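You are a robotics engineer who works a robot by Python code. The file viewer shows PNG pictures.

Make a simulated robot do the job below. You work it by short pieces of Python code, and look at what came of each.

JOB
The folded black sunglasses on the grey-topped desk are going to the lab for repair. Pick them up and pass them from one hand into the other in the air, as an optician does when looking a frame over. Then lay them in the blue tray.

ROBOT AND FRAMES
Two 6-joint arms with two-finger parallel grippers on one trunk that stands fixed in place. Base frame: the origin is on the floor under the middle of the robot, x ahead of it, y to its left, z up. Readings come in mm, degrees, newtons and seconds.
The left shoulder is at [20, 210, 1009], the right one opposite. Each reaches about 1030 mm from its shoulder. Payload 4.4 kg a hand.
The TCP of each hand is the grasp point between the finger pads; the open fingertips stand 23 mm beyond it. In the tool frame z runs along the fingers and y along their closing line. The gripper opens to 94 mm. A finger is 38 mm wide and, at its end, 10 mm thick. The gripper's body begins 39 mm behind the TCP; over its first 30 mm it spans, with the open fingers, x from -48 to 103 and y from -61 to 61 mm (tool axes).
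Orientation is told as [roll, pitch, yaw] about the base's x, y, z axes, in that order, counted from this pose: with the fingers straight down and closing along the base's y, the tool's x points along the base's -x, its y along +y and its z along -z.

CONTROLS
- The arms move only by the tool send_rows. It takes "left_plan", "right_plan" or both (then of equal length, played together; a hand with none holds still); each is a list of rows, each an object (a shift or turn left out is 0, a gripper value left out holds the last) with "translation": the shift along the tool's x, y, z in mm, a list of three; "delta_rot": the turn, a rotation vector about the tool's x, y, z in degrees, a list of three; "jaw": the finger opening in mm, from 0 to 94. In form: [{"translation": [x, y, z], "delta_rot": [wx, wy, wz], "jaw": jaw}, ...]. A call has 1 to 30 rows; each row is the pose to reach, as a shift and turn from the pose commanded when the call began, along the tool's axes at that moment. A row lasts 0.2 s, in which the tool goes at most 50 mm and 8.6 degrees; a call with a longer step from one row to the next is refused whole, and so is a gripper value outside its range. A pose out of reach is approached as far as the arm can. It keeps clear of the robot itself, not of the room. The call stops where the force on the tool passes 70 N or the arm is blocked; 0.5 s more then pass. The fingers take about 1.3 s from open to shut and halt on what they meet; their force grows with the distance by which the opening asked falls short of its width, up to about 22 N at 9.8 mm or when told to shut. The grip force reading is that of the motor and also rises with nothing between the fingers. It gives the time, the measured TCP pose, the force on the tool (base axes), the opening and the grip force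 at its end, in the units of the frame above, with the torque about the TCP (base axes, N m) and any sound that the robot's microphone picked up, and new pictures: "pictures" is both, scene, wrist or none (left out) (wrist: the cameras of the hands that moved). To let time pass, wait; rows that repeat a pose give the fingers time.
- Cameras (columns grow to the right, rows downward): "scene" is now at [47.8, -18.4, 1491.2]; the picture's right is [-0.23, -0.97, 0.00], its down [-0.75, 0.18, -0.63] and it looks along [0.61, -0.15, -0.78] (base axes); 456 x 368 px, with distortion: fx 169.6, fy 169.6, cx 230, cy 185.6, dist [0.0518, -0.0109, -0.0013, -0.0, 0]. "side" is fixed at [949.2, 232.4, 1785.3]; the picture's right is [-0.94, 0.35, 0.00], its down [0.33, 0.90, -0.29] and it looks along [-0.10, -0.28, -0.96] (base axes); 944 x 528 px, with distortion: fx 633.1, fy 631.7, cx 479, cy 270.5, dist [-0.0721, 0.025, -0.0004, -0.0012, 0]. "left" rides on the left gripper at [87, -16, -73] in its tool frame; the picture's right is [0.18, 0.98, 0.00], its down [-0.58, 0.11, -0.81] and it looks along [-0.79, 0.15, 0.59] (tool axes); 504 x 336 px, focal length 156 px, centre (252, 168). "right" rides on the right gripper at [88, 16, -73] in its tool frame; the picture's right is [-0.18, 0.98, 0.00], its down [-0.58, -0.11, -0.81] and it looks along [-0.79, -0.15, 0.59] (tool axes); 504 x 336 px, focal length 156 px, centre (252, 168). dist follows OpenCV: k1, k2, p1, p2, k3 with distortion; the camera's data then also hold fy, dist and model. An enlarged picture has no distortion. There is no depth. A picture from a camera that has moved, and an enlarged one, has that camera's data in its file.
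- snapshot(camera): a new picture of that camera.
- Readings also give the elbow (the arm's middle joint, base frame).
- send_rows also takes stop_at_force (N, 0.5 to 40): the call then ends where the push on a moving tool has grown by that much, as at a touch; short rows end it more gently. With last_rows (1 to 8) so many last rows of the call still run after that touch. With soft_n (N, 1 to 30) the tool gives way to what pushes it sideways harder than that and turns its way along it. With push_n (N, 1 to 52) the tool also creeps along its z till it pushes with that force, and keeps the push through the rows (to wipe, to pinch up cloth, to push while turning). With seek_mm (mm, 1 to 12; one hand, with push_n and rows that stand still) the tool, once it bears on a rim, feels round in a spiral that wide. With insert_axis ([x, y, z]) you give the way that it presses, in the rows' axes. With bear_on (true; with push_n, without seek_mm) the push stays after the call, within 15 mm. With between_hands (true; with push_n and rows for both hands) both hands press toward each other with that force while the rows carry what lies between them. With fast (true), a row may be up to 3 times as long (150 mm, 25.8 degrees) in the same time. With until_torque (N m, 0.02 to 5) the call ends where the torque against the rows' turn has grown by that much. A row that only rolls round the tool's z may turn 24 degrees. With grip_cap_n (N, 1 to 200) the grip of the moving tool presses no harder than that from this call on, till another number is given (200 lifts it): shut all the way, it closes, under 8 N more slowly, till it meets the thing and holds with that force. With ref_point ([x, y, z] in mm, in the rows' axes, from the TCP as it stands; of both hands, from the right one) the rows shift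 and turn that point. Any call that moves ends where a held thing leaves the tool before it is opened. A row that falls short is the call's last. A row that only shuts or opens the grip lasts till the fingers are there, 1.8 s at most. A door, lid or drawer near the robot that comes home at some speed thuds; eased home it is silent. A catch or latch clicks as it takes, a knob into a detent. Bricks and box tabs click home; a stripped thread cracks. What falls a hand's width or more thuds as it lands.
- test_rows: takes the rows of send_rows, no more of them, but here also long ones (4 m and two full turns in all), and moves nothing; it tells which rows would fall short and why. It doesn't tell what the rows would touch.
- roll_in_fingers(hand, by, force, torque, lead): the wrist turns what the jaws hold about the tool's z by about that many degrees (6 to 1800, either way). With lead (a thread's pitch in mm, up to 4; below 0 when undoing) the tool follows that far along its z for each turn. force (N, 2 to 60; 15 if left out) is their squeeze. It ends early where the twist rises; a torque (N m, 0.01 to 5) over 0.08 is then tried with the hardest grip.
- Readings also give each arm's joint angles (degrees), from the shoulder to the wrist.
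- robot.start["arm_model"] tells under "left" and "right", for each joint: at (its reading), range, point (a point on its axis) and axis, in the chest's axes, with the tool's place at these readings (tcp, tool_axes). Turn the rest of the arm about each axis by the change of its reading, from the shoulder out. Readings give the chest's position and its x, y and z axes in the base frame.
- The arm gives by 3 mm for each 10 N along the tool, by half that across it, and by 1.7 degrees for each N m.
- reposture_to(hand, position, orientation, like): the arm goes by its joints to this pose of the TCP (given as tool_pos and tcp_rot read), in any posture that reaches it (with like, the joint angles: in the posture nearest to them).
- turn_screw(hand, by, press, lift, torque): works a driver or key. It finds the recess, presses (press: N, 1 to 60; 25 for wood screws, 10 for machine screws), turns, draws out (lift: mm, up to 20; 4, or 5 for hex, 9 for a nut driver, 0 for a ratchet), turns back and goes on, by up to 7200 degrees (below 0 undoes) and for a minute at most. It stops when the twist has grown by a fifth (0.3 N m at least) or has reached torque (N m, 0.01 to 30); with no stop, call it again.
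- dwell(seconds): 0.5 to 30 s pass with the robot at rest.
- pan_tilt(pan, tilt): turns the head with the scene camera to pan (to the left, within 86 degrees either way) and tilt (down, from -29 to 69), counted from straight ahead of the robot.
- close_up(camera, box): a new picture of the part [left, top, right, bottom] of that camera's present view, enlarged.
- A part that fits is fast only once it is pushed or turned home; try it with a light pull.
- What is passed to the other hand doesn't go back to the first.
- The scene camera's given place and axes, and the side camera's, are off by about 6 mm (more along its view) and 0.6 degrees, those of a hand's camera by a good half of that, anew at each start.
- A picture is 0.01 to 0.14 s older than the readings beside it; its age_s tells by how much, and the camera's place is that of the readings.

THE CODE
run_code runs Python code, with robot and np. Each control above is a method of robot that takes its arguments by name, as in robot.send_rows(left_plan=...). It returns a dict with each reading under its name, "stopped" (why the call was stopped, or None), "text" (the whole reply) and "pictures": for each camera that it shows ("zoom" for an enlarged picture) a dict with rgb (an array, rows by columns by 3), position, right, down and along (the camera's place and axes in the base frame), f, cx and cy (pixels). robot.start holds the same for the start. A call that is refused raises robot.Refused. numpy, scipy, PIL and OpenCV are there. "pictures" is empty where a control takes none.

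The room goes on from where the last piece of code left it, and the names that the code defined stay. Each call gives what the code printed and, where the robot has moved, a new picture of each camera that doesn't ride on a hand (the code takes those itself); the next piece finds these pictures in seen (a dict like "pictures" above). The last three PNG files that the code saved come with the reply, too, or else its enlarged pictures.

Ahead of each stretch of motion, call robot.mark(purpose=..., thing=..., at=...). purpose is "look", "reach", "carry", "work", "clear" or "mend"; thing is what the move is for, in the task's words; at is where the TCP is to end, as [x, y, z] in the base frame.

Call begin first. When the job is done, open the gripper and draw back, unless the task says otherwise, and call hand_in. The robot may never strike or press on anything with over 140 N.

Request:
begin()

```text
The code runs in /workdir/runs/start0.
time_s: 0.0
left_tool_pos: [573.5, 310.9, 1035.5]
left_tcp_rot: [-0.2, -0.1, -0.1]
left_force: [-0.5, 0.8, -0.4]
left_torque: [0.0, -0.01, -0.01]
left_opening: 93.9
left_finger_force: 0.0
left_joint angles: [-4.0, 23.2, 0.0, 107.2, -25.0, 53.7, 19.7]
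left_elbow: [242.7, 337.0, 1404.0]
right_tool_pos: [692.7, -251.1, 1036.2]
right_tcp_rot: [0.0, 0.0, 0.0]
right_force: [-0.2, 0.4, 0.2]
right_torque: [0.04, 0.01, 0.0]
right_opening: 93.9
right_finger_force: 0.3
right_joint angles: [-8.3, 37.9, 0.0, 83.9, -22.4, 63.0, 19.4]
right_elbow: [340.8, -283.2, 1348.5]
chest position: [0.3, 1.3, 1008.0]
chest axes: [[1.0, 0.0, 0.0], [0.0, 1.0, 0.0], [0.0, 0.0, 1.0]]
head pan, tilt: [-13.3, 50.8]
at 0 s; pictures: scene, side
```

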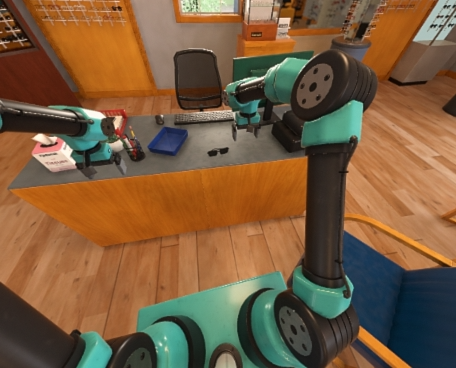

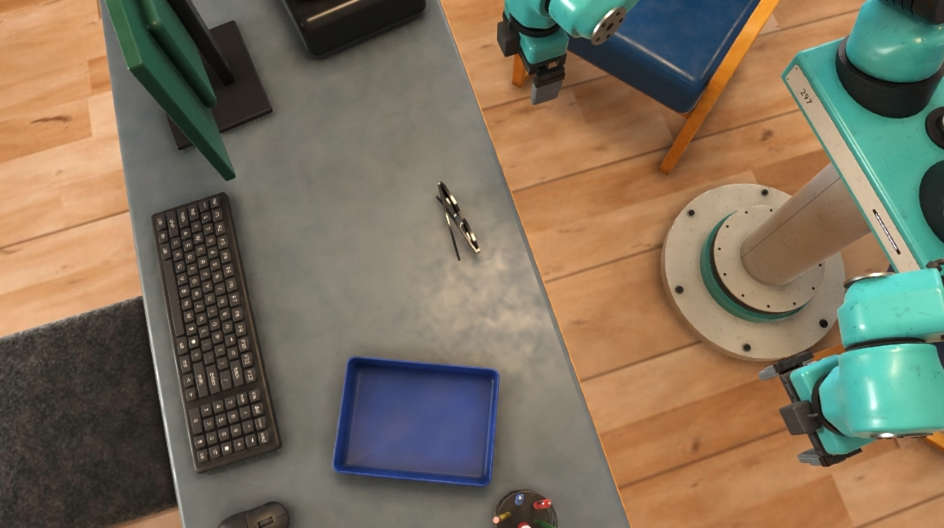

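```python
import json
print(robot.start.keys())
print(robot.start['arm_model'])
z1=robot.close_up(camera='side',box=[400,160,520,280])
z2=robot.close_up(camera='scene',box=[188,122,248,182])
for z in (z1,z2):
    p=z['pictures']['zoom']; print({k:(v if k!='rgb' else v.shape) for k,v in p.items()})
print({k:(v if k!='rgb' else v.shape) for k,v in robot.start['pictures']['side'].items()})
```

```text
dict_keys(['stopped', 'text', 'time_s', 'left_tool_pos', 'left_tcp_rot', 'left_force', 'left_torque', 'left_opening', 'left_finger_force', 'left_joint angles', 'left_elbow', 'right_tool_pos', 'right_tcp_rot', 'right_force', 'right_torque', 'right_opening', 'right_finger_force', 'right_joint angles', 'right_elbow', 'chest position', 'chest axes', 'head pan, tilt', 'pictures', 'arm_model'])
{'left': {'at': [-4.04, 23.25, 0.0, 107.24, -25.03, 53.65, 19.7], 'range': [[-129.0, 129.0], [-84.0, 118.0], [0.0, 0.0], [2.0, 147.0], [-164.0, 164.0], [-115.0, 115.0], [-172.0, 172.0]], 'point': [[20.0, 148.4, -167.7], [20.0, 209.6, 0.0], [75.2, 250.1, 122.4], [241.7, 336.7, 393.8], [358.2, 313.2, 353.6], [573.1, 310.9, 204.5], [573.2, 310.8, 134.5]], 'axis': [[0.0, 0.3429, 0.9394], [0.0705, 0.937, -0.342], [0.0, 0.0, 0.0], [0.0705, 0.937, -0.342], [-0.7586, 0.273, 0.5916], [0.338, 0.9411, -0.001], [-0.001, 0.0014, 1.0]], 'slides': [False, False, False, False, False, False, False], 'tcp': [573.3, 310.7, 27.5], 'tool_axes': [[-1.0, 0.0009, -0.001], [0.0009, 1.0, -0.0014], [0.001, -0.0014, -1.0]]}, 'right': {'at': [-8.26, 37.95, 0.0, 83.89, -22.38, 63.02, 19.36], 'range': [[-129.0, 129.0], [-84.0, 118.0], [0.0, 0.0], [2.0, 147.0], [-164.0, 164.0], [-115.0, 115.0], [-172.0, 172.0]], 'point': [[20.0, -148.4, -167.7], [20.0, -209.6, 0.0], [105.4, -235.9, 108.2], [336.6, -284.2, 338.4], [457.6, -258.2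, 318.5], [692.8, -250.4, 204.2], [692.8, -250.4, 134.2]], 'axis': [[0.0, 0.3429, -0.9394], [-0.1437, 0.9296, 0.3393], [0.0, 0.0, 0.0], [-0.1437, 0.9296, 0.3393], [0.8408, 0.2955, -0.4537], [-0.3316, 0.9434, 0.0001], [0.0001, 0.0001, -1.0]], 'slides': [False, False, False, False, False, False, False], 'tcp': [692.8, -250.4, 27.2], 'tool_axes': [[-1.0, -0.0001, -0.0001], [-0.0001, 1.0, 0.0001], [0.0001, 0.0001, -1.0]]}}
{'position': array([ 949.2,  232.4, 1785.3]), 'right': array([-0.9375,  0.348 ,  0.    ]), 'down': array([ 0.3326,  0.896 , -0.2944]), 'along': array([-0.1024, -0.276 , -0.9557]), 'f': 2747.2, 'cx': 554.4, 'cy': 481.6, 'age_s': 0.025, 'rgb': (523, 944, 3)}
{'position': array([  47.8,  -18.4, 1491.2]), 'right': array([-0.2306, -0.973 ,  0.    ]), 'down': array([-0.7541,  0.1787, -0.6319]), 'along': array([ 0.6149, -0.1457, -0.775 ]), 'f': 1061.8, 'cx': 302.6, 'cy': 394.6, 'age_s': 0.017, 'rgb': (373, 456, 3)}
{'position': array([ 949.2,  232.4, 1785.3]), 'right': array([-0.9375,  0.348 ,  0.    ]), 'down': array([ 0.3326,  0.896 , -0.2944]), 'along': array([-0.1024, -0.276 , -0.9557]), 'f': 633.1, 'cx': 479.0, 'cy': 270.5, 'fy': 631.7, 'dist': array([-0.0721,  0.025 , -0.0004, -0.0012,  0.    ]), 'model': 'radial', 'age_s': 0.025, 'rgb': (528, 944, 3)}
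at 0 s; pictures: 002_zoom.png, 003_zoom.png
```

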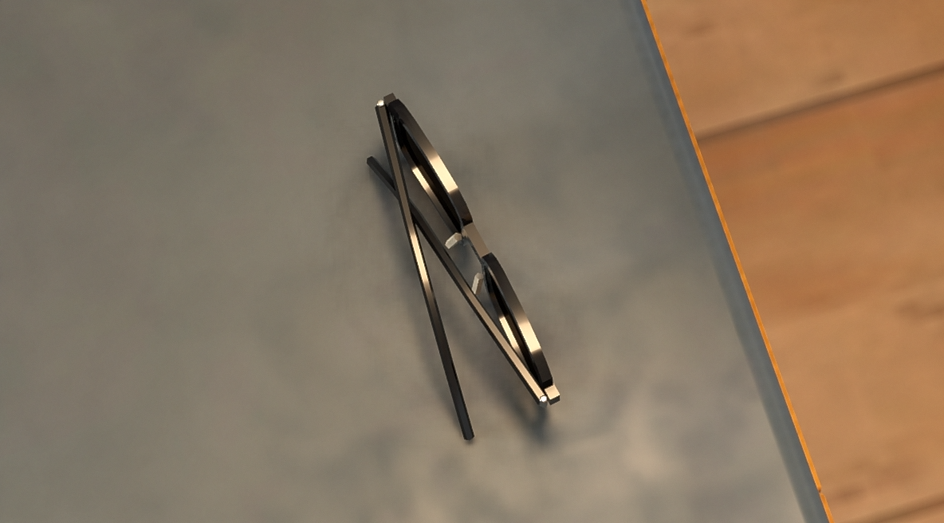

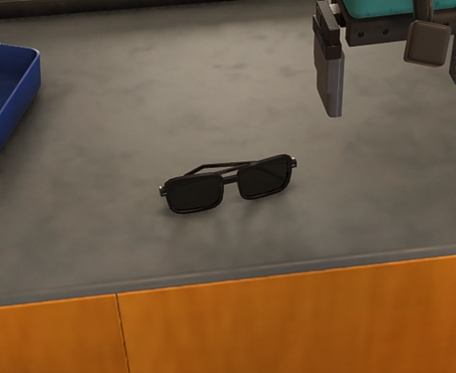

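```python
import cv2
from PIL import Image
from scipy.spatial.transform import Rotation as Rot
def ray(p,u,v):
    if 'dist' in p:
        K=np.array([[p['f'],0,p['cx']],[0,p.get('fy',p['f']),p['cy']],[0,0,1]])
        x,y=cv2.undistortPoints(np.array([[[u,v]]],float),K,np.array(p['dist'],float))[0,0]
    else:
        x=(u-p['cx'])/p['f']; y=(v-p['cy'])/p['f']
    d=np.array(p['along'])+x*np.array(p['right'])+y*np.array(p['down'])
    return np.array(p['position'],float), d/np.linalg.norm(d)
def tri(*rays):
    A=np.zeros((3,3));b=np.zeros(3)
    for o,d in rays:
        M=np.eye(3)-np.outer(d,d);A+=M;b+=M@o
    X=np.linalg.solve(A,b)
    return X,[round(float(np.linalg.norm(np.cross(X-o,d))),1) for o,d in rays]
def onz(p,u,v,z):
    o,d=ray(p,u,v); return o+d*(z-o[2])/d[2]
def proj(p,X):
    X=np.asarray(X,float)-p['position']
    x=X@p['right']/(X@p['along']); y=X@p['down']/(X@p['along'])
    if 'dist' in p:
        k1,k2,p1,p2,k3=p['dist']; r2=x*x+y*y; s=1+k1*r2+k2*r2*r2+k3*r2**3
        x,y=x*s+2*p1*x*y+p2*(r2+2*x*x), y*s+p1*(r2+2*y*y)+2*p2*x*y
    return np.array([p['cx']+p['f']*x,p['cy']+p.get('fy',p['f'])*y])
def save(p,name,s=1):
    im=Image.fromarray(p['rgb'] if isinstance(p,dict) else p)
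    if s!=1: im=im.resize((int(im.width*s),int(im.height*s)),Image.BICUBIC)
    im.save(name)
def zoom(cam,box):
    return robot.close_up(camera=cam,box=box)['pictures']['zoom']
zs=zoom('side',[385,175,535,265]); zc=zoom('scene',[198,136,238,168])
save(zs,'a.png',1.5); save(zc,'b.png',3)
pr=robot.snapshot(camera='right')['pictures']['right']; save(pr,'c.png',2)
for p in (zs,zc,pr): print({k:(v if k!='rgb' else v.shape) for k,v in p.items()})
```

```text
{'position': array([ 949.2,  232.4, 1785.3]), 'right': array([-0.9375,  0.348 ,  0.    ]), 'down': array([ 0.3326,  0.896 , -0.2944]), 'along': array([-0.1024, -0.276 , -0.9557]), 'f': 3661.3, 'cx': 582.2, 'cy': 554.9, 'age_s': 0.025, 'rgb': (523, 944, 3)}
{'position': array([  47.8,  -18.4, 1491.2]), 'right': array([-0.2306, -0.973 ,  0.    ]), 'down': array([-0.7541,  0.1787, -0.6319]), 'along': array([ 0.6149, -0.1457, -0.775 ]), 'f': 1939.6, 'cx': 364.9, 'cy': 568.4, 'age_s': 0.017, 'rgb': (373, 456, 3)}
{'position': array([ 605.4, -234. , 1108.9]), 'right': array([0.1841, 0.9829, 0.0012]), 'down': array([ 0.581 , -0.1098,  0.8064]), 'along': array([ 0.7928, -0.1478, -0.5913]), 'f': 156.2, 'cx': 252.0, 'cy': 168.0, 'age_s': 0.041, 'rgb': (336, 504, 3)}
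at 0 s; pictures: a.png, b.png, c.png
```

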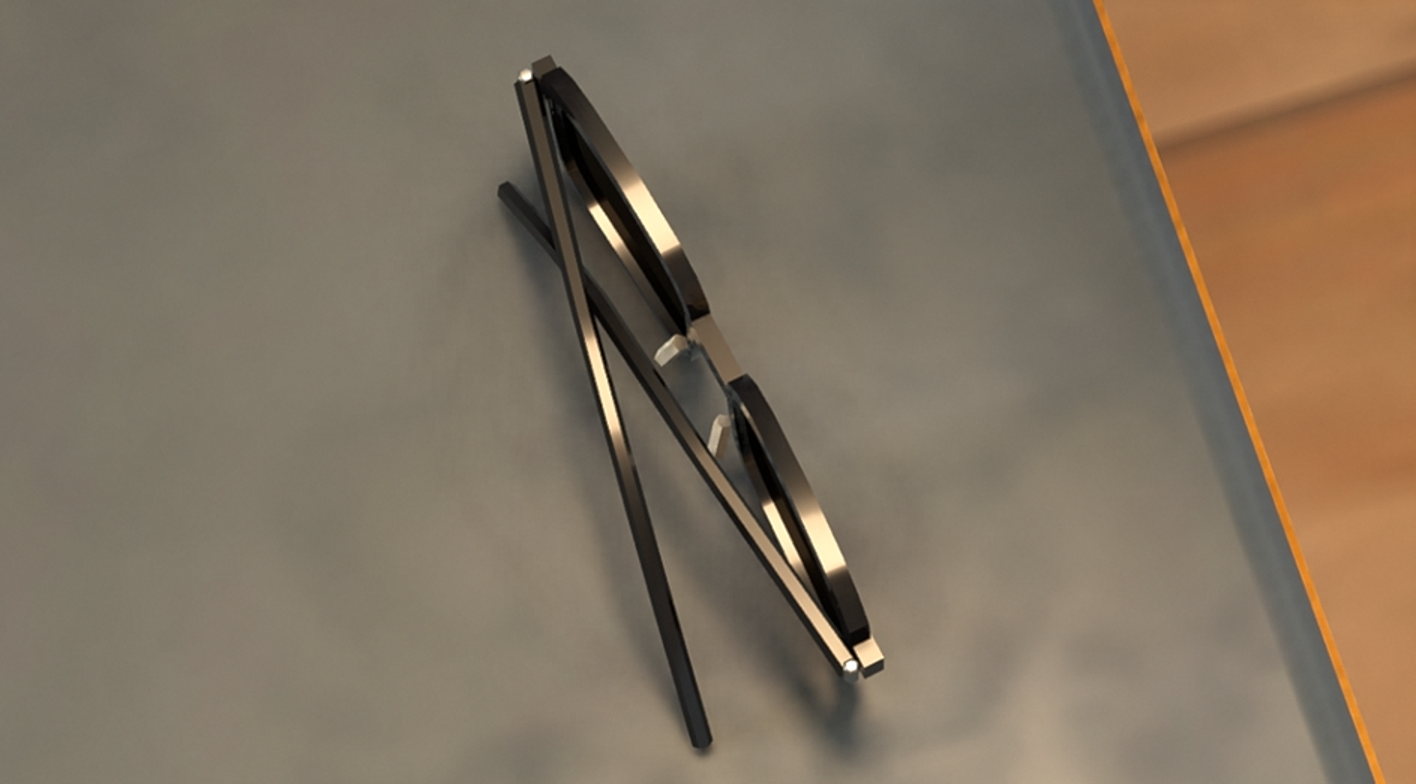

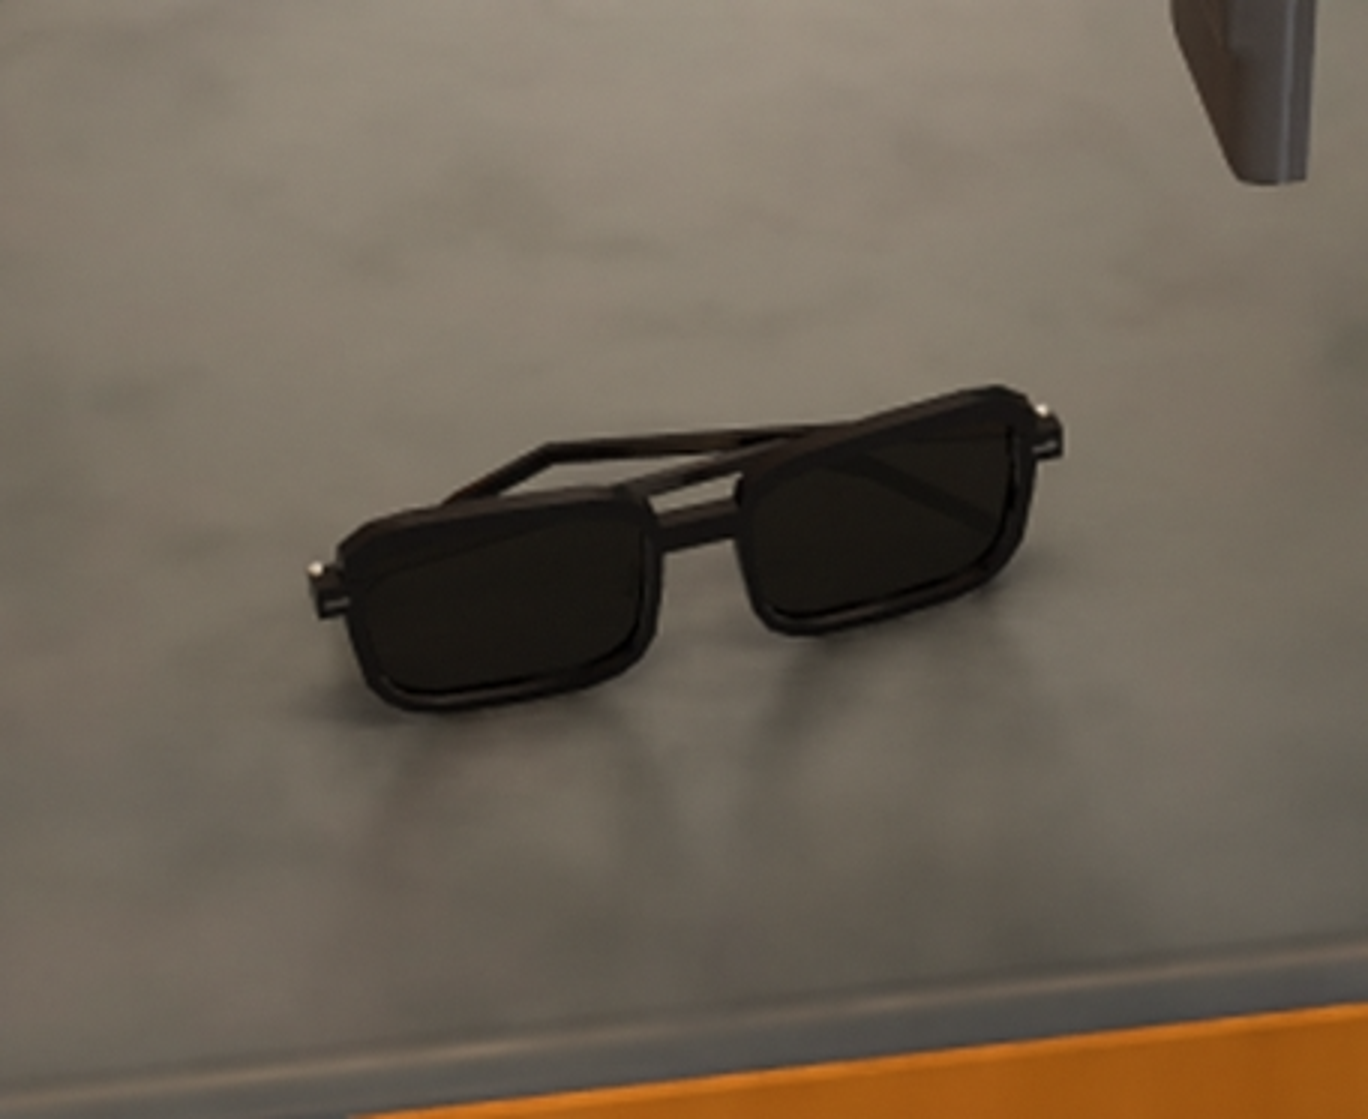

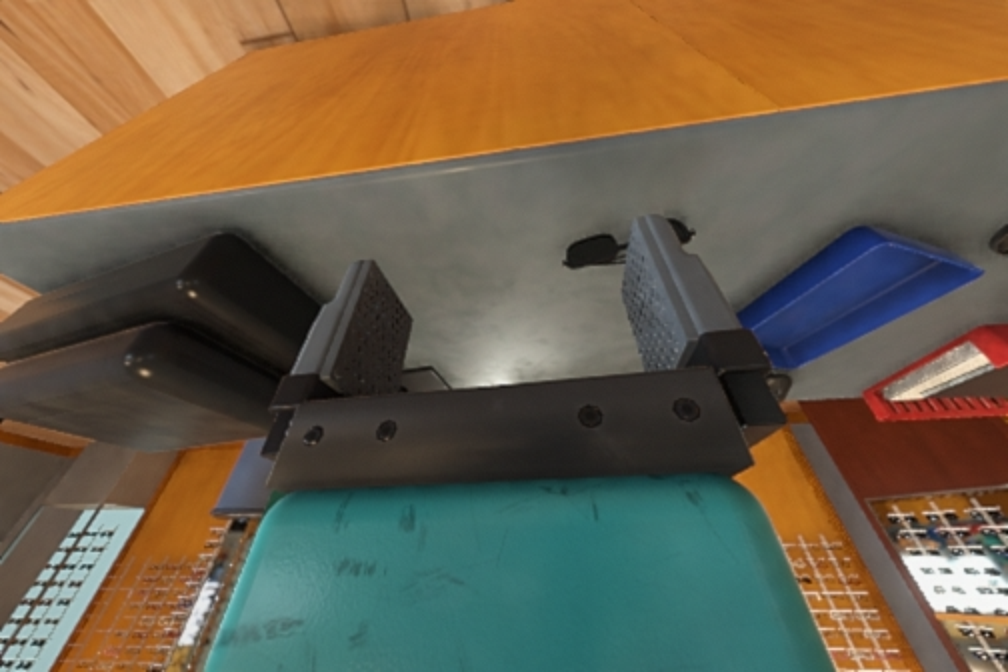

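```python
hR=tri(ray(zs,525/1.5,75/1.5),ray(zc,1043/3,410/3)); hL=tri(ray(zs,850/1.5,665/1.5),ray(zc,316/3,568/3))
print(hR,hL,np.linalg.norm(hR[0]-hL[0]))
print('bend',tri(ray(zs,628/1.5,478/1.5),ray(zc,550/3,446/3)))
print('bridge',tri(ray(zs,720/1.5,347/1.5),ray(zc,697/3,512/3)))
zr=zoom('right',[270,95,360,150]); save(zr,'a.png',2)
zt=zoom('side',[315,340,525,500]); save(zt,'b.png',1.5)
zt2=zoom('scene',[140,118,196,164]); save(zt2,'c.png',2.5)
```

```text
(array([ 857.11260653, -202.24921333,  837.90361836]), [1.7, 1.7]) (array([840.66025565, -70.19017526, 840.56132265]), [1.5, 1.5]) 133.10647158141234
bend (array([ 866.01120029, -116.83683371,  839.65263301]), [3.3, 3.3])
bridge (array([ 841.57273986, -137.00719266,  839.59522513]), [1.7, 1.7])
at 0 s; pictures: a.png, b.png, c.png
```

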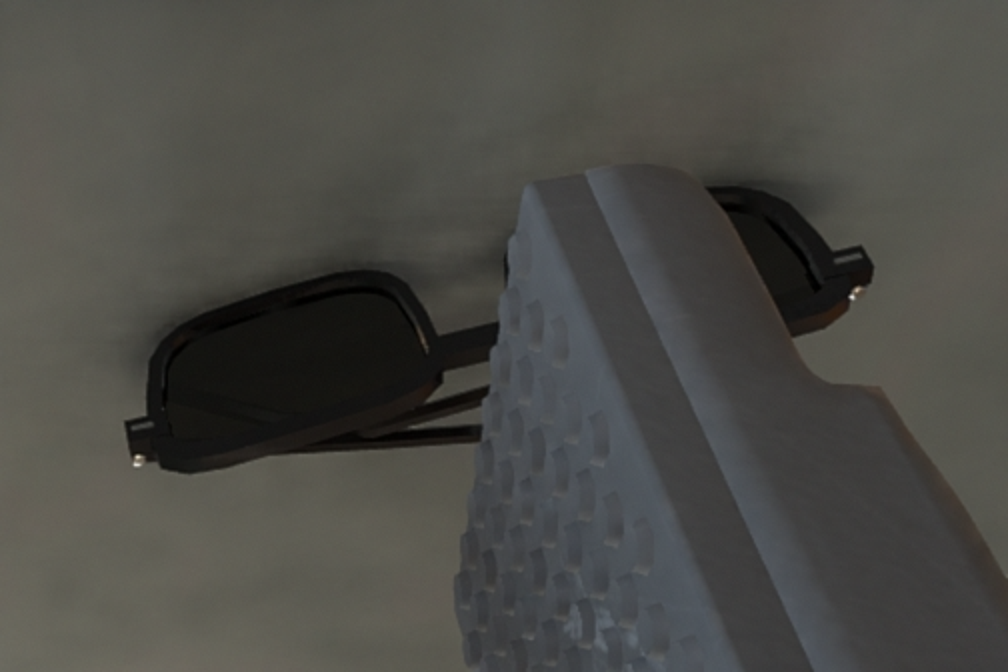

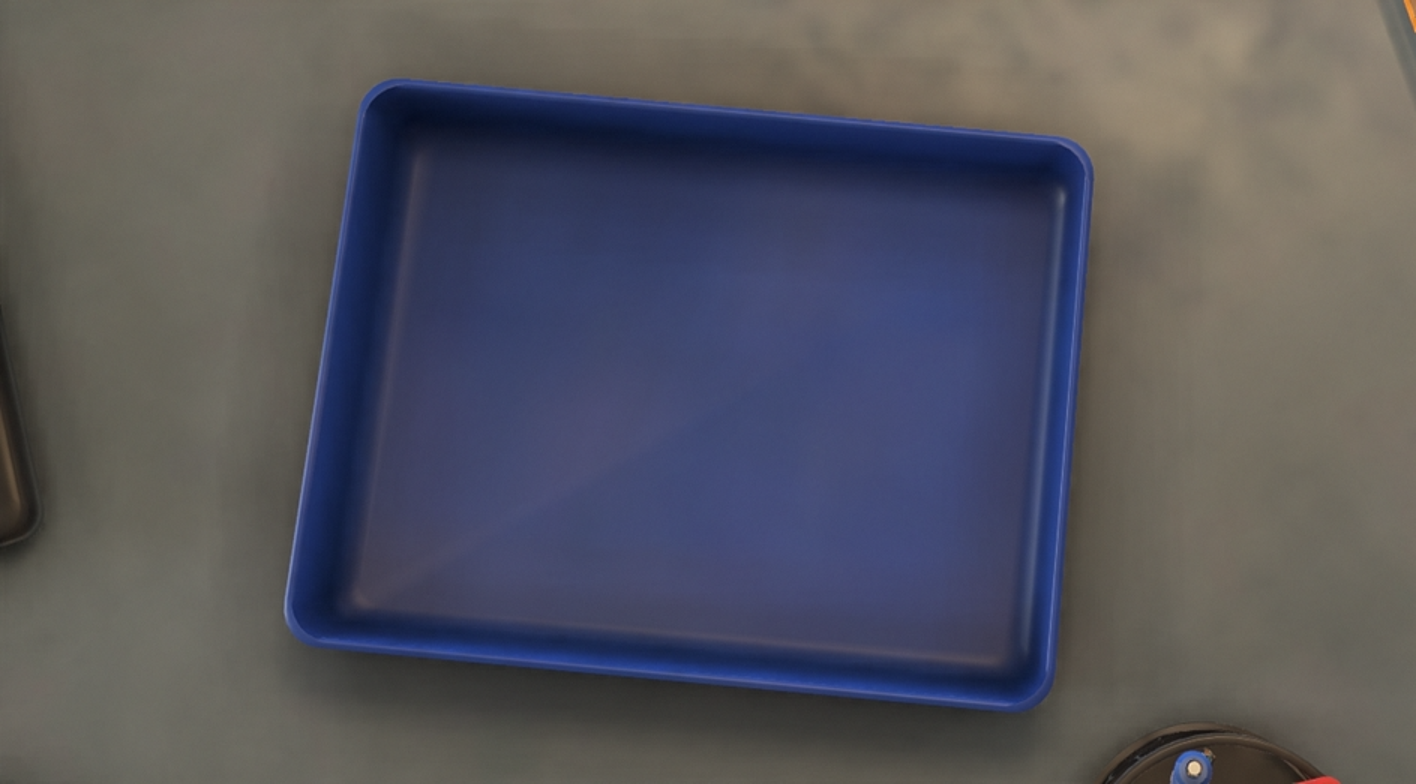

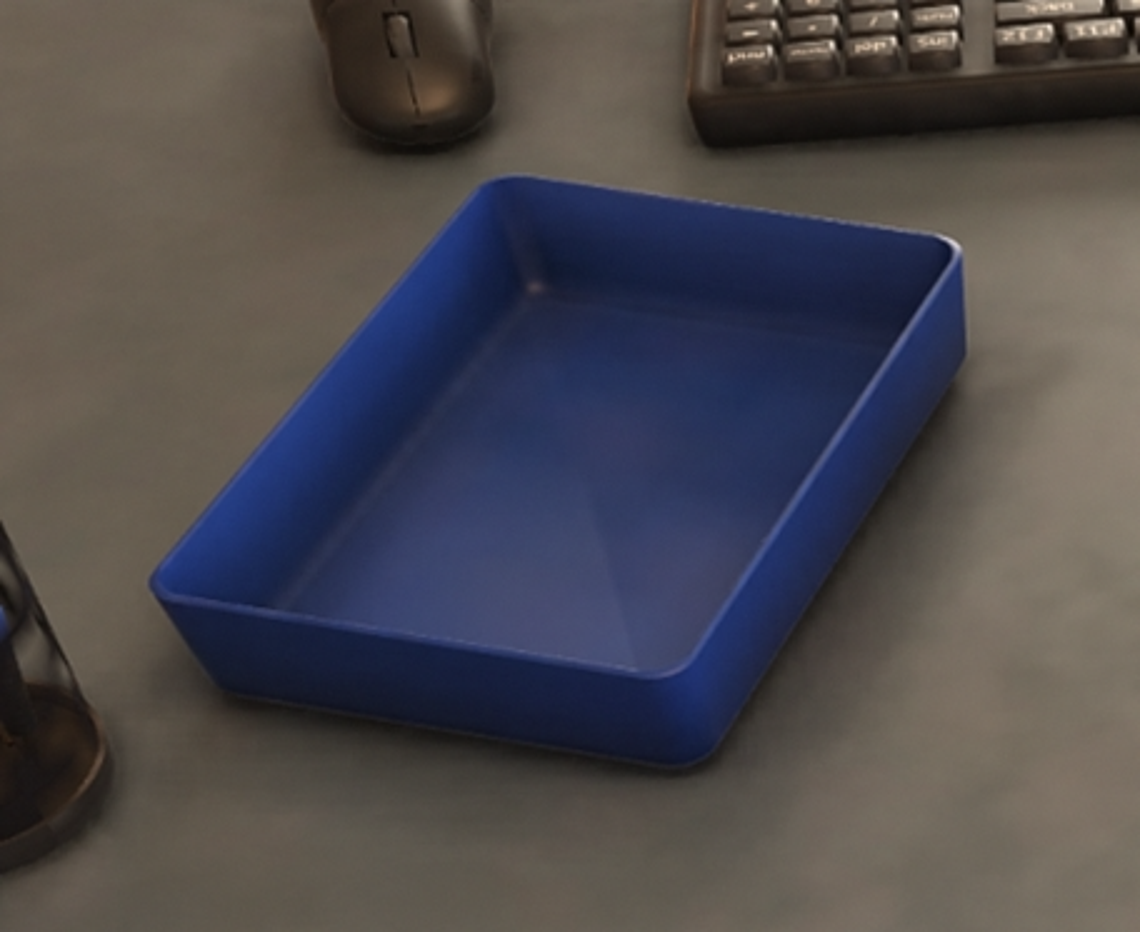

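```python
np.set_printoptions(precision=1,suppress=True)
rR=[ray(zs,525/1.5,75/1.5),ray(zc,1043/3,410/3),ray(zr,138/2,461/2)]
rL=[ray(zs,850/1.5,665/1.5),ray(zc,316/3,568/3),ray(zr,857/2,293/2)]
print(tri(*rR),tri(*rL)); print(tri(rR[0],rR[2]),tri(rL[0],rL[2]))
tc=[tri(ray(zt,a/1.5,b/1.5),ray(zt2,c/2.5,d/2.5)) for a,b,c,d in [(372,88,955,240),(1083,147,682,672),(1043,700,153,588),(294,635,497,179)]]
for t in tc: print(t)
TC=np.array([t[0] for t in tc]); print(TC.mean(0),[np.linalg.norm(TC[i]-TC[i-1]) for i in range(4)])
print('floor corner',tri(ray(zt,362/1.5,598/1.5),ray(zt2,536/2.5,289/2.5)))
# front plane
H1=tri(*rR)[0];H2=tri(*rL)[0]
for name,(u,v),z in [('tipA',(703,745),806),('tipB',(505,187),806),('bendA',(628,478),836),('cross',(580,275),836),('endR',(543,62),838),('endL',(872,660),838),('bridge',(720,347),838)]:
    print(name,onz(zs,u/1.5,v/1.5,z))
def onplane(p,u,v,P,n):
    o,d=ray(p,u,v); return o+d*((P-o)@n)/(d@n)
ax=(H2-H1);ax[2]=0;ax/=np.linalg.norm(ax); n=np.array([ax[1],-ax[0],0]); print(ax,n,np.degrees(np.arctan2(-ax[0],ax[1])))
for u,v in [(440,711),(800,636),(990,388),(600,487),(380,522)]:
    print(onplane(zc,u/3,v/3,H1-n*6,n))
pl=robot.snapshot(camera='left')['pictures']['left']; save(pl,'a.png',2)
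print(proj(pl,H1),proj(pl,H2))
save(zoom('scene',[20,70,150,190]),'b.png',2)
save(zoom('scene',[200,50,320,160]),'c.png',2)
```

```text
(array([ 857.8, -205.7,  834.1]), [1.0, 4.8, 4.4]) (array([841.7, -73. , 835.1]), [1.5, 5.0, 4.4])
(array([ 857.3, -208.5,  831.5]), [1.5, 1.5]) (array([840.6, -75.4, 831.9]), [1.2, 1.2])
(array([1076.3,   24.7,  852.7]), [0.6, 0.6])
(array([877.5, 117.4, 851.8]), [0.2, 0.2])
(array([945.4, 263.7, 856.3]), [0.9, 0.9])
(array([1144.4,  169.7,  853.7]), [0.4, 0.4])
[1010.9  143.9  853.6] [np.float64(160.15763478537698), np.float64(219.2812456311204), np.float64(161.3800270502061), np.float64(220.1473544922382)]
floor corner (array([1128.5,  165.3,  822.2]), [0.4, 0.4])
tipA [868.2 -77.6 806. ]
tipB [ 865.6 -197.8  806. ]
bendA [ 866.1 -121.7  836. ]
cross [ 860.9 -162.9  836. ]
endR [ 853.2 -205.4  838. ]
endL [836.5 -72.1 838. ]
bridge [ 841.6 -139.4  838. ]
[-0.1  1.   0. ] [1.  0.1 0. ] 6.927158817446164
[837.4 -86.9 806.9]
[ 845.4 -153.1  804.3]
[ 849.9 -189.7  849.4]
[ 841.3 -118.9  847.6]
[836.6 -80.3 851. ]
[ 24.4 143.6] [ 81.4 146.4]
at 0 s; pictures: a.png, b.png, c.png
```

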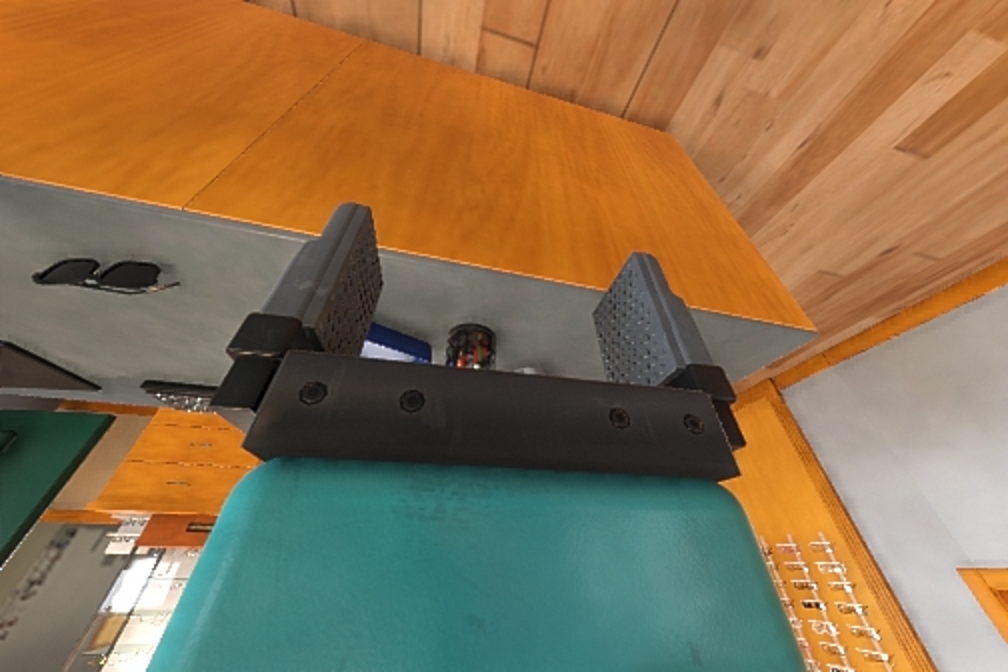

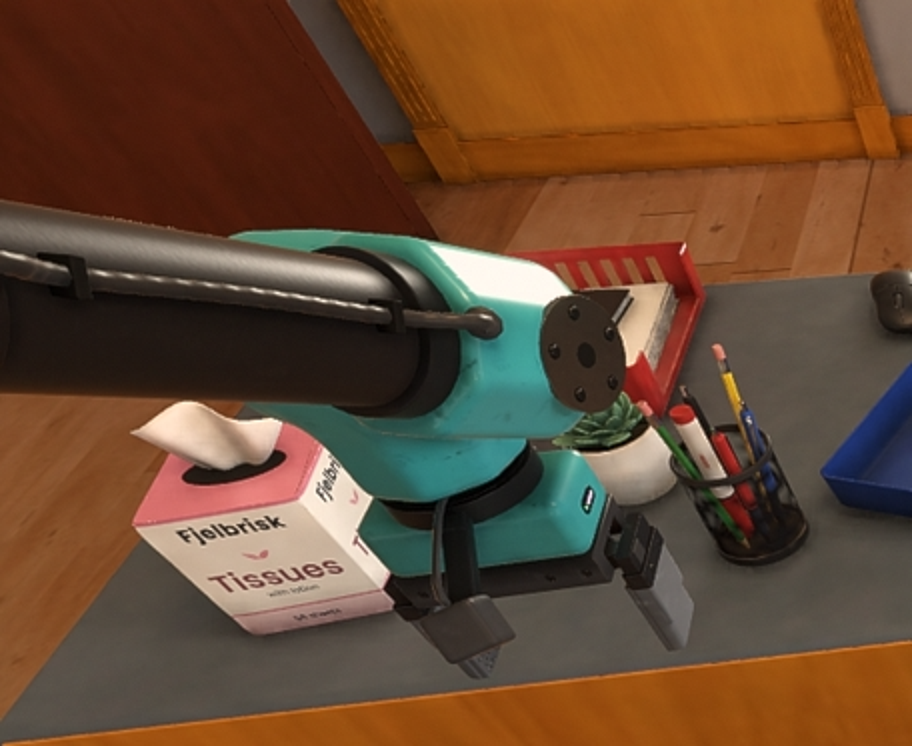

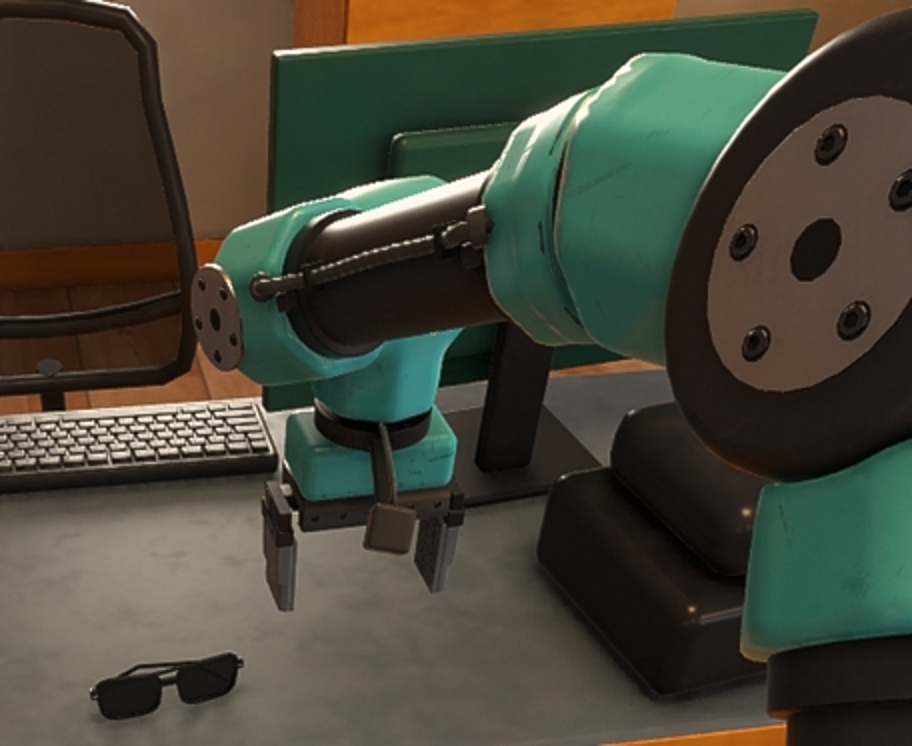

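```python
R0=np.diag([-1.,1,-1])
def Rof(rpy): return Rot.from_euler('xyz',rpy,degrees=True).as_matrix()@R0
def rpyof(R): return Rot.from_matrix(R@R0.T).as_euler('xyz',degrees=True)
S=robot.start
def pose(r,h): return np.array(r[h+'_tool_pos'],float),Rof(r[h+'_tcp_rot'])
def overlay(p,segs,name,s=2,col=(255,255,0)):
    im=cv2.resize(np.ascontiguousarray(p['rgb']),None,fx=s,fy=s,interpolation=cv2.INTER_CUBIC)
    for sg in segs:
        pts=np.array([proj(p,X) for X in sg])*s
        if len(pts)==1: cv2.circle(im,tuple(int(v) for v in pts[0]),4,(255,0,0),1)
        else: cv2.polylines(im,[pts.astype(np.int32)],False,col,1,cv2.LINE_AA)
    Image.fromarray(im).save(name)
def fingers(P,R,w):
    out=[]
    for sg in (1,-1):
        out.append([P+R@np.array([x,sg*w/2,z]) for x,z in [(19,-23),(19,23),(-19,23),(-19,-23),(19,-23)]])
    out.append([P+R@np.array([x,y,-39]) for x,y in [(48,61),(-48,61),(-48,-61),(48,-61),(48,61)]])
    return out
PR,RR=pose(S,'right');PL,RL=pose(S,'left')
zfr=zoom('right',[120,80,400,250]); overlay(zfr,fingers(PR,RR,94),'a.png',2.5)
zsl=zoom('side',[730,320,900,490]); overlay(zsl,fingers(PL,RL,94),'b.png',1.5)
zsr=zoom('side',[470,0,640,120]); overlay(zsr,fingers(PR,RR,94),'c.png',1.5)
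```

```text
at 0 s; pictures: a.png, b.png, c.png
```

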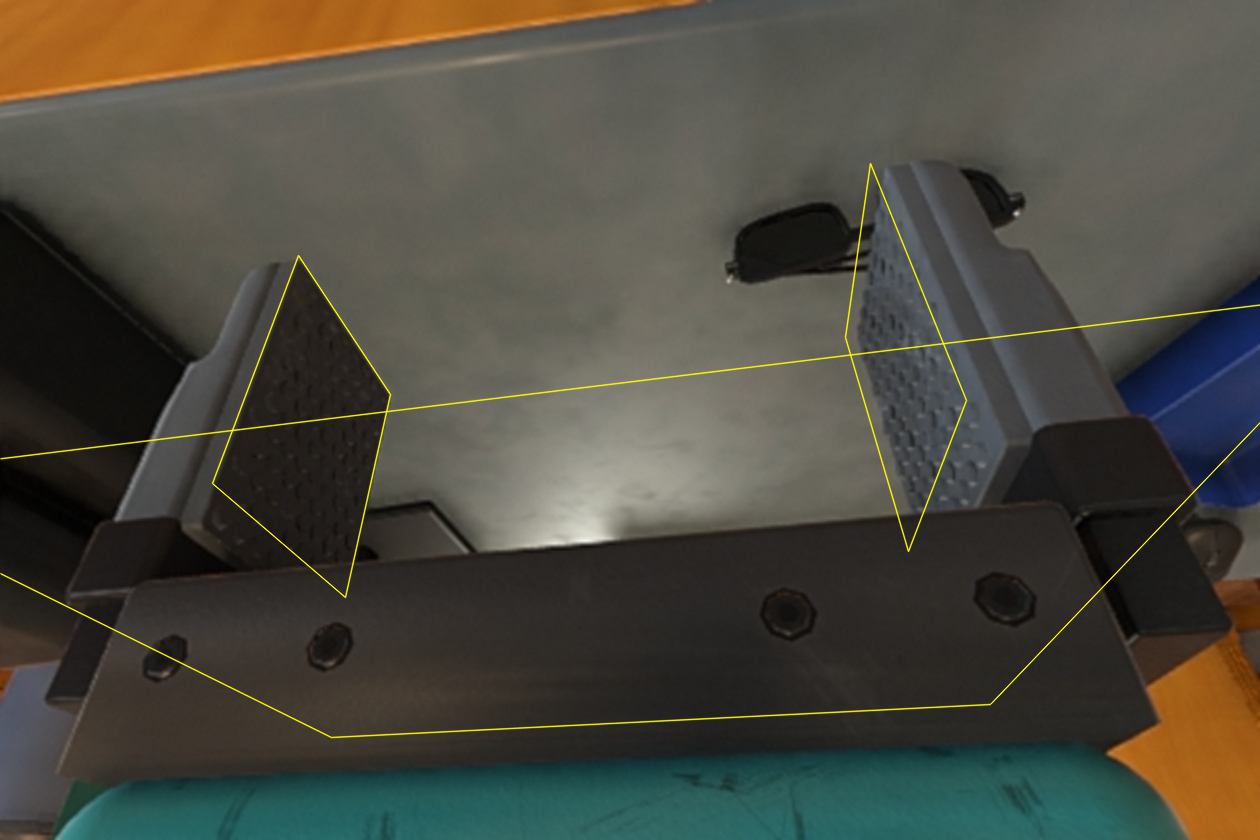

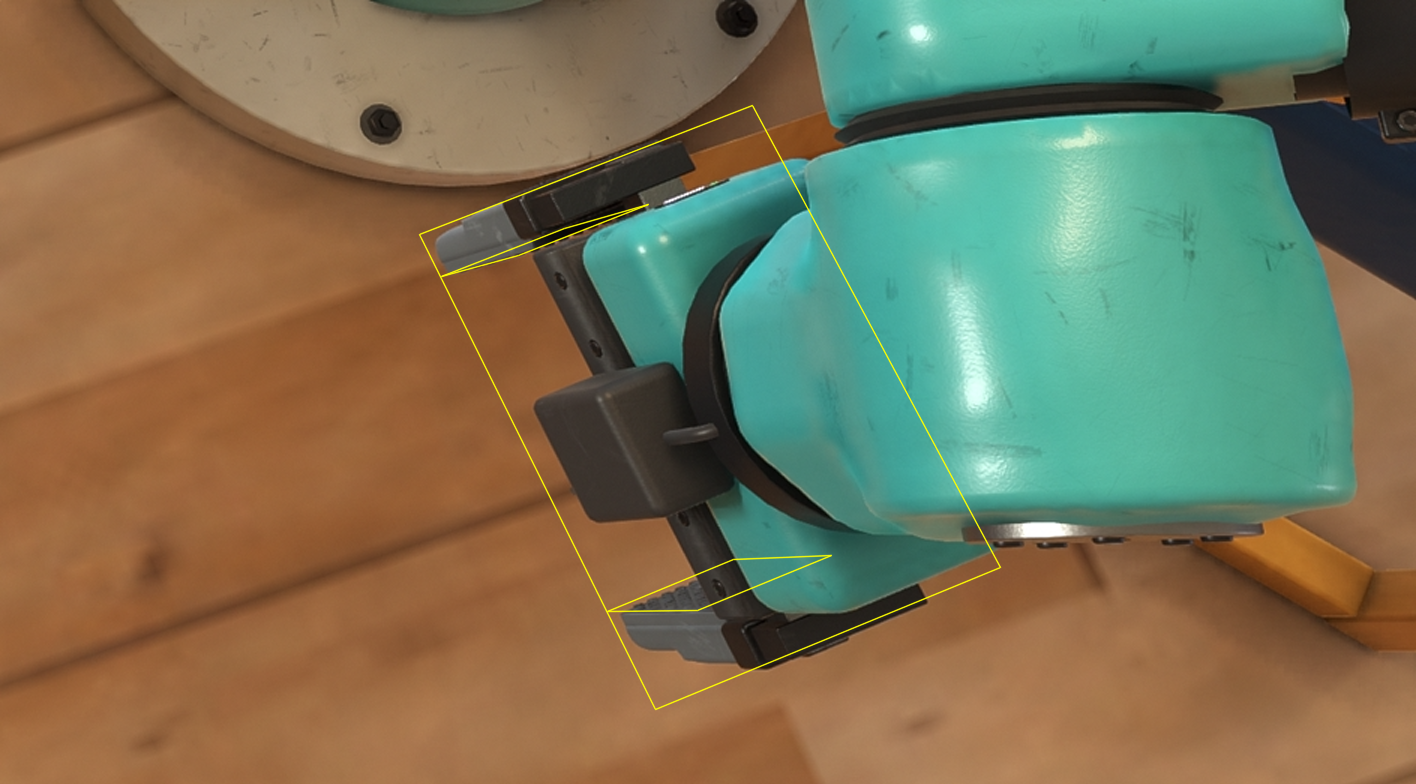

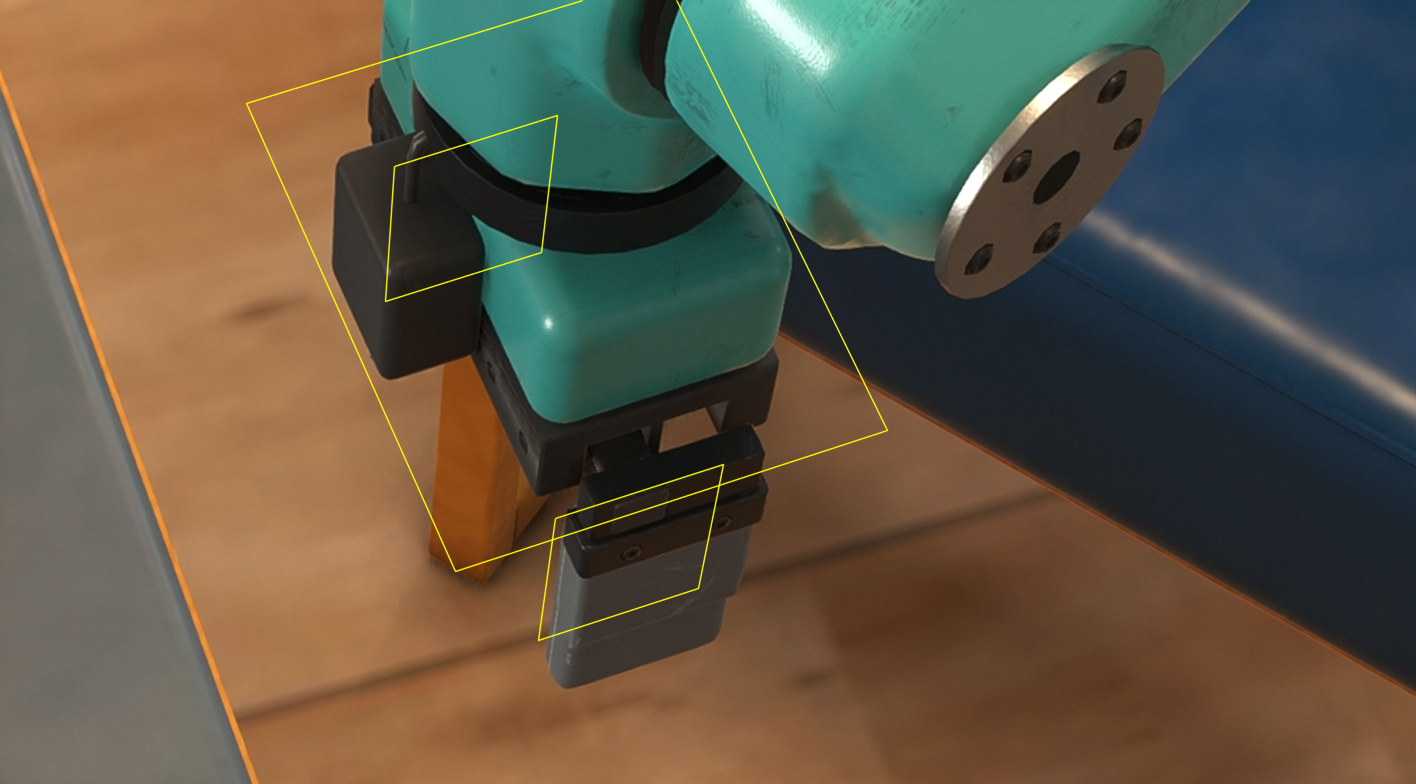

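```python
zl=zoom('left',[8,115,100,160]); save(zl,'a.png',2.5)
zcr=zoom('scene',[222,105,272,145]); overlay(zcr,fingers(PR,RR,94),'b.png',2.5)
zfl=zoom('left',[100,80,380,250]); overlay(zfl,fingers(PL,RL,94),'c.png',2.5)
AM=S['arm_model']; CH=np.array(S['chest position'],float)
def fk(h,q):
    m=AM[h]; R=np.eye(3); t=np.zeros(3); pts=[]
    for i in range(7):
        a=np.array(m['axis'][i],float); p=np.array(m['point'][i],float)
        pts.append(R@p+t+CH)
        if np.linalg.norm(a)<.5: continue
        Ri=Rot.from_rotvec(a/np.linalg.norm(a)*np.radians(q[i]-m['at'][i])).as_matrix()
        t=R@(p-Ri@p)+t; R=R@Ri
    return R@np.array(m['tcp'])+t+CH, R@np.array(m['tool_axes']).T, pts
from scipy.optimize import least_squares
def ik(h,P,R,q0):
    idx=[0,1,3,4,5,6]; rg=np.array(AM[h]['range'])[idx]
    def f(x):
        q=np.zeros(7);q[idx]=x; p,r,_=fk(h,q)
        return np.r_[p-P,300*Rot.from_matrix(r@R.T).as_rotvec()]
    s=least_squares(f,np.clip(np.array(q0)[idx],rg[:,0]+.01,rg[:,1]-.01),bounds=(rg[:,0],rg[:,1]))
    q=np.zeros(7);q[idx]=s.x; return q,round(float(np.linalg.norm(s.fun)),1)
def ori(yaw,lean): return Rof([0,-lean,yaw])   # leans back to its camera side
print(ori(0,30)[:,2])
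qR=S['right_joint angles'];qL=S['left_joint angles']
print('pick',ik('right',np.array([855,-178,838]),ori(97,18),qR))
for psi in (7,20,30):
    print(psi,ik('right',np.array([790,-38,1000]),ori(90+psi,18),qR),ik('left',np.array([780,35,1000]),ori(-90+psi,32),qL))
for lean in (28,32,36,40):
  for P in ([937,139,842],[948,143,842],[955,150,842]):
    print(lean,P,ik('left',np.array(P),ori(-20,lean),qL))
```

```text
[ 0.5  0.  -0.9]
pick (array([ -3.2,  79.8,   0. ,  22.3,  -2.1,  80.1, -93. ]), 0.0)
7 (array([-17. ,  60.5,   0. ,  49.1,  -1.5,  73.1, -79.1]), 0.0) (array([-14.8,  55.2,   0. ,  59.1,  12.1,  59.6, -74.4]), 0.0)
20 (array([-17. ,  63.1,   0. ,  43.4,  -1.2,  80.1, -91.7]), 0.0) (array([-15.6,  52.4,   0. ,  65.8,   9.2,  49.2, -61.5]), 0.0)
30 (array([ -17. ,   65.4,    0. ,   38.6,   -1.5,   85.7, -101.2]), 0.0) (array([-16.5,  50.8,   0. ,  70.6,   5.1,  41.6, -49.6]), 0.0)
28 [937, 139, 842] (array([ -7.2,  79.7,   0. ,  30.1, -16.6,  46.1,  -8.5]), 0.0)
28 [948, 143, 842] (array([ -6.9,  86.4,   0. ,  14.3, -14.5,  54.5, -11.9]), 2.9)
28 [955, 150, 842] (array([ -6.4,  86.3,   0. ,  14.2, -14.4,  54. , -12.4]), 8.9)
32 [937, 139, 842] (array([ -6.9,  76.4,   0. ,  38.4, -17.2,  37.3,  -7.3]), 0.0)
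32 [948, 143, 842] (array([ -6.6,  80.3,   0. ,  28.9, -15.2,  42.6, -10.2]), 0.0)
32 [955, 150, 842] (array([ -6.1,  86.6,   0. ,  14. , -12.9,  50.9, -13.6]), 0.1)
36 [937, 139, 842] (array([ -6.5,  74.2,   0. ,  44.3, -17.7,  29.7,  -6.6]), 0.0)
36 [948, 143, 842] (array([ -6.3,  77.1,   0. ,  37.1, -15.5,  33.7,  -9.4]), 0.0)
36 [955, 150, 842] (array([ -5.8,  79.3,   0. ,  31.3, -13.8,  37.1, -11.6]), 0.0)
40 [937, 139, 842] (array([ -6.2,  72.7,   0. ,  48.9, -18.3,  22.7,  -5.9]), 0.0)
40 [948, 143, 842] (array([ -5.9,  75.1,   0. ,  42.7, -15.5,  26.3,  -9.1]), 0.0)
40 [955, 150, 842] (array([ -5.5,  76.8,   0. ,  38.1, -13.5,  29. , -11.6]), 0.0)
at 0 s; pictures: a.png, b.png, c.png
```

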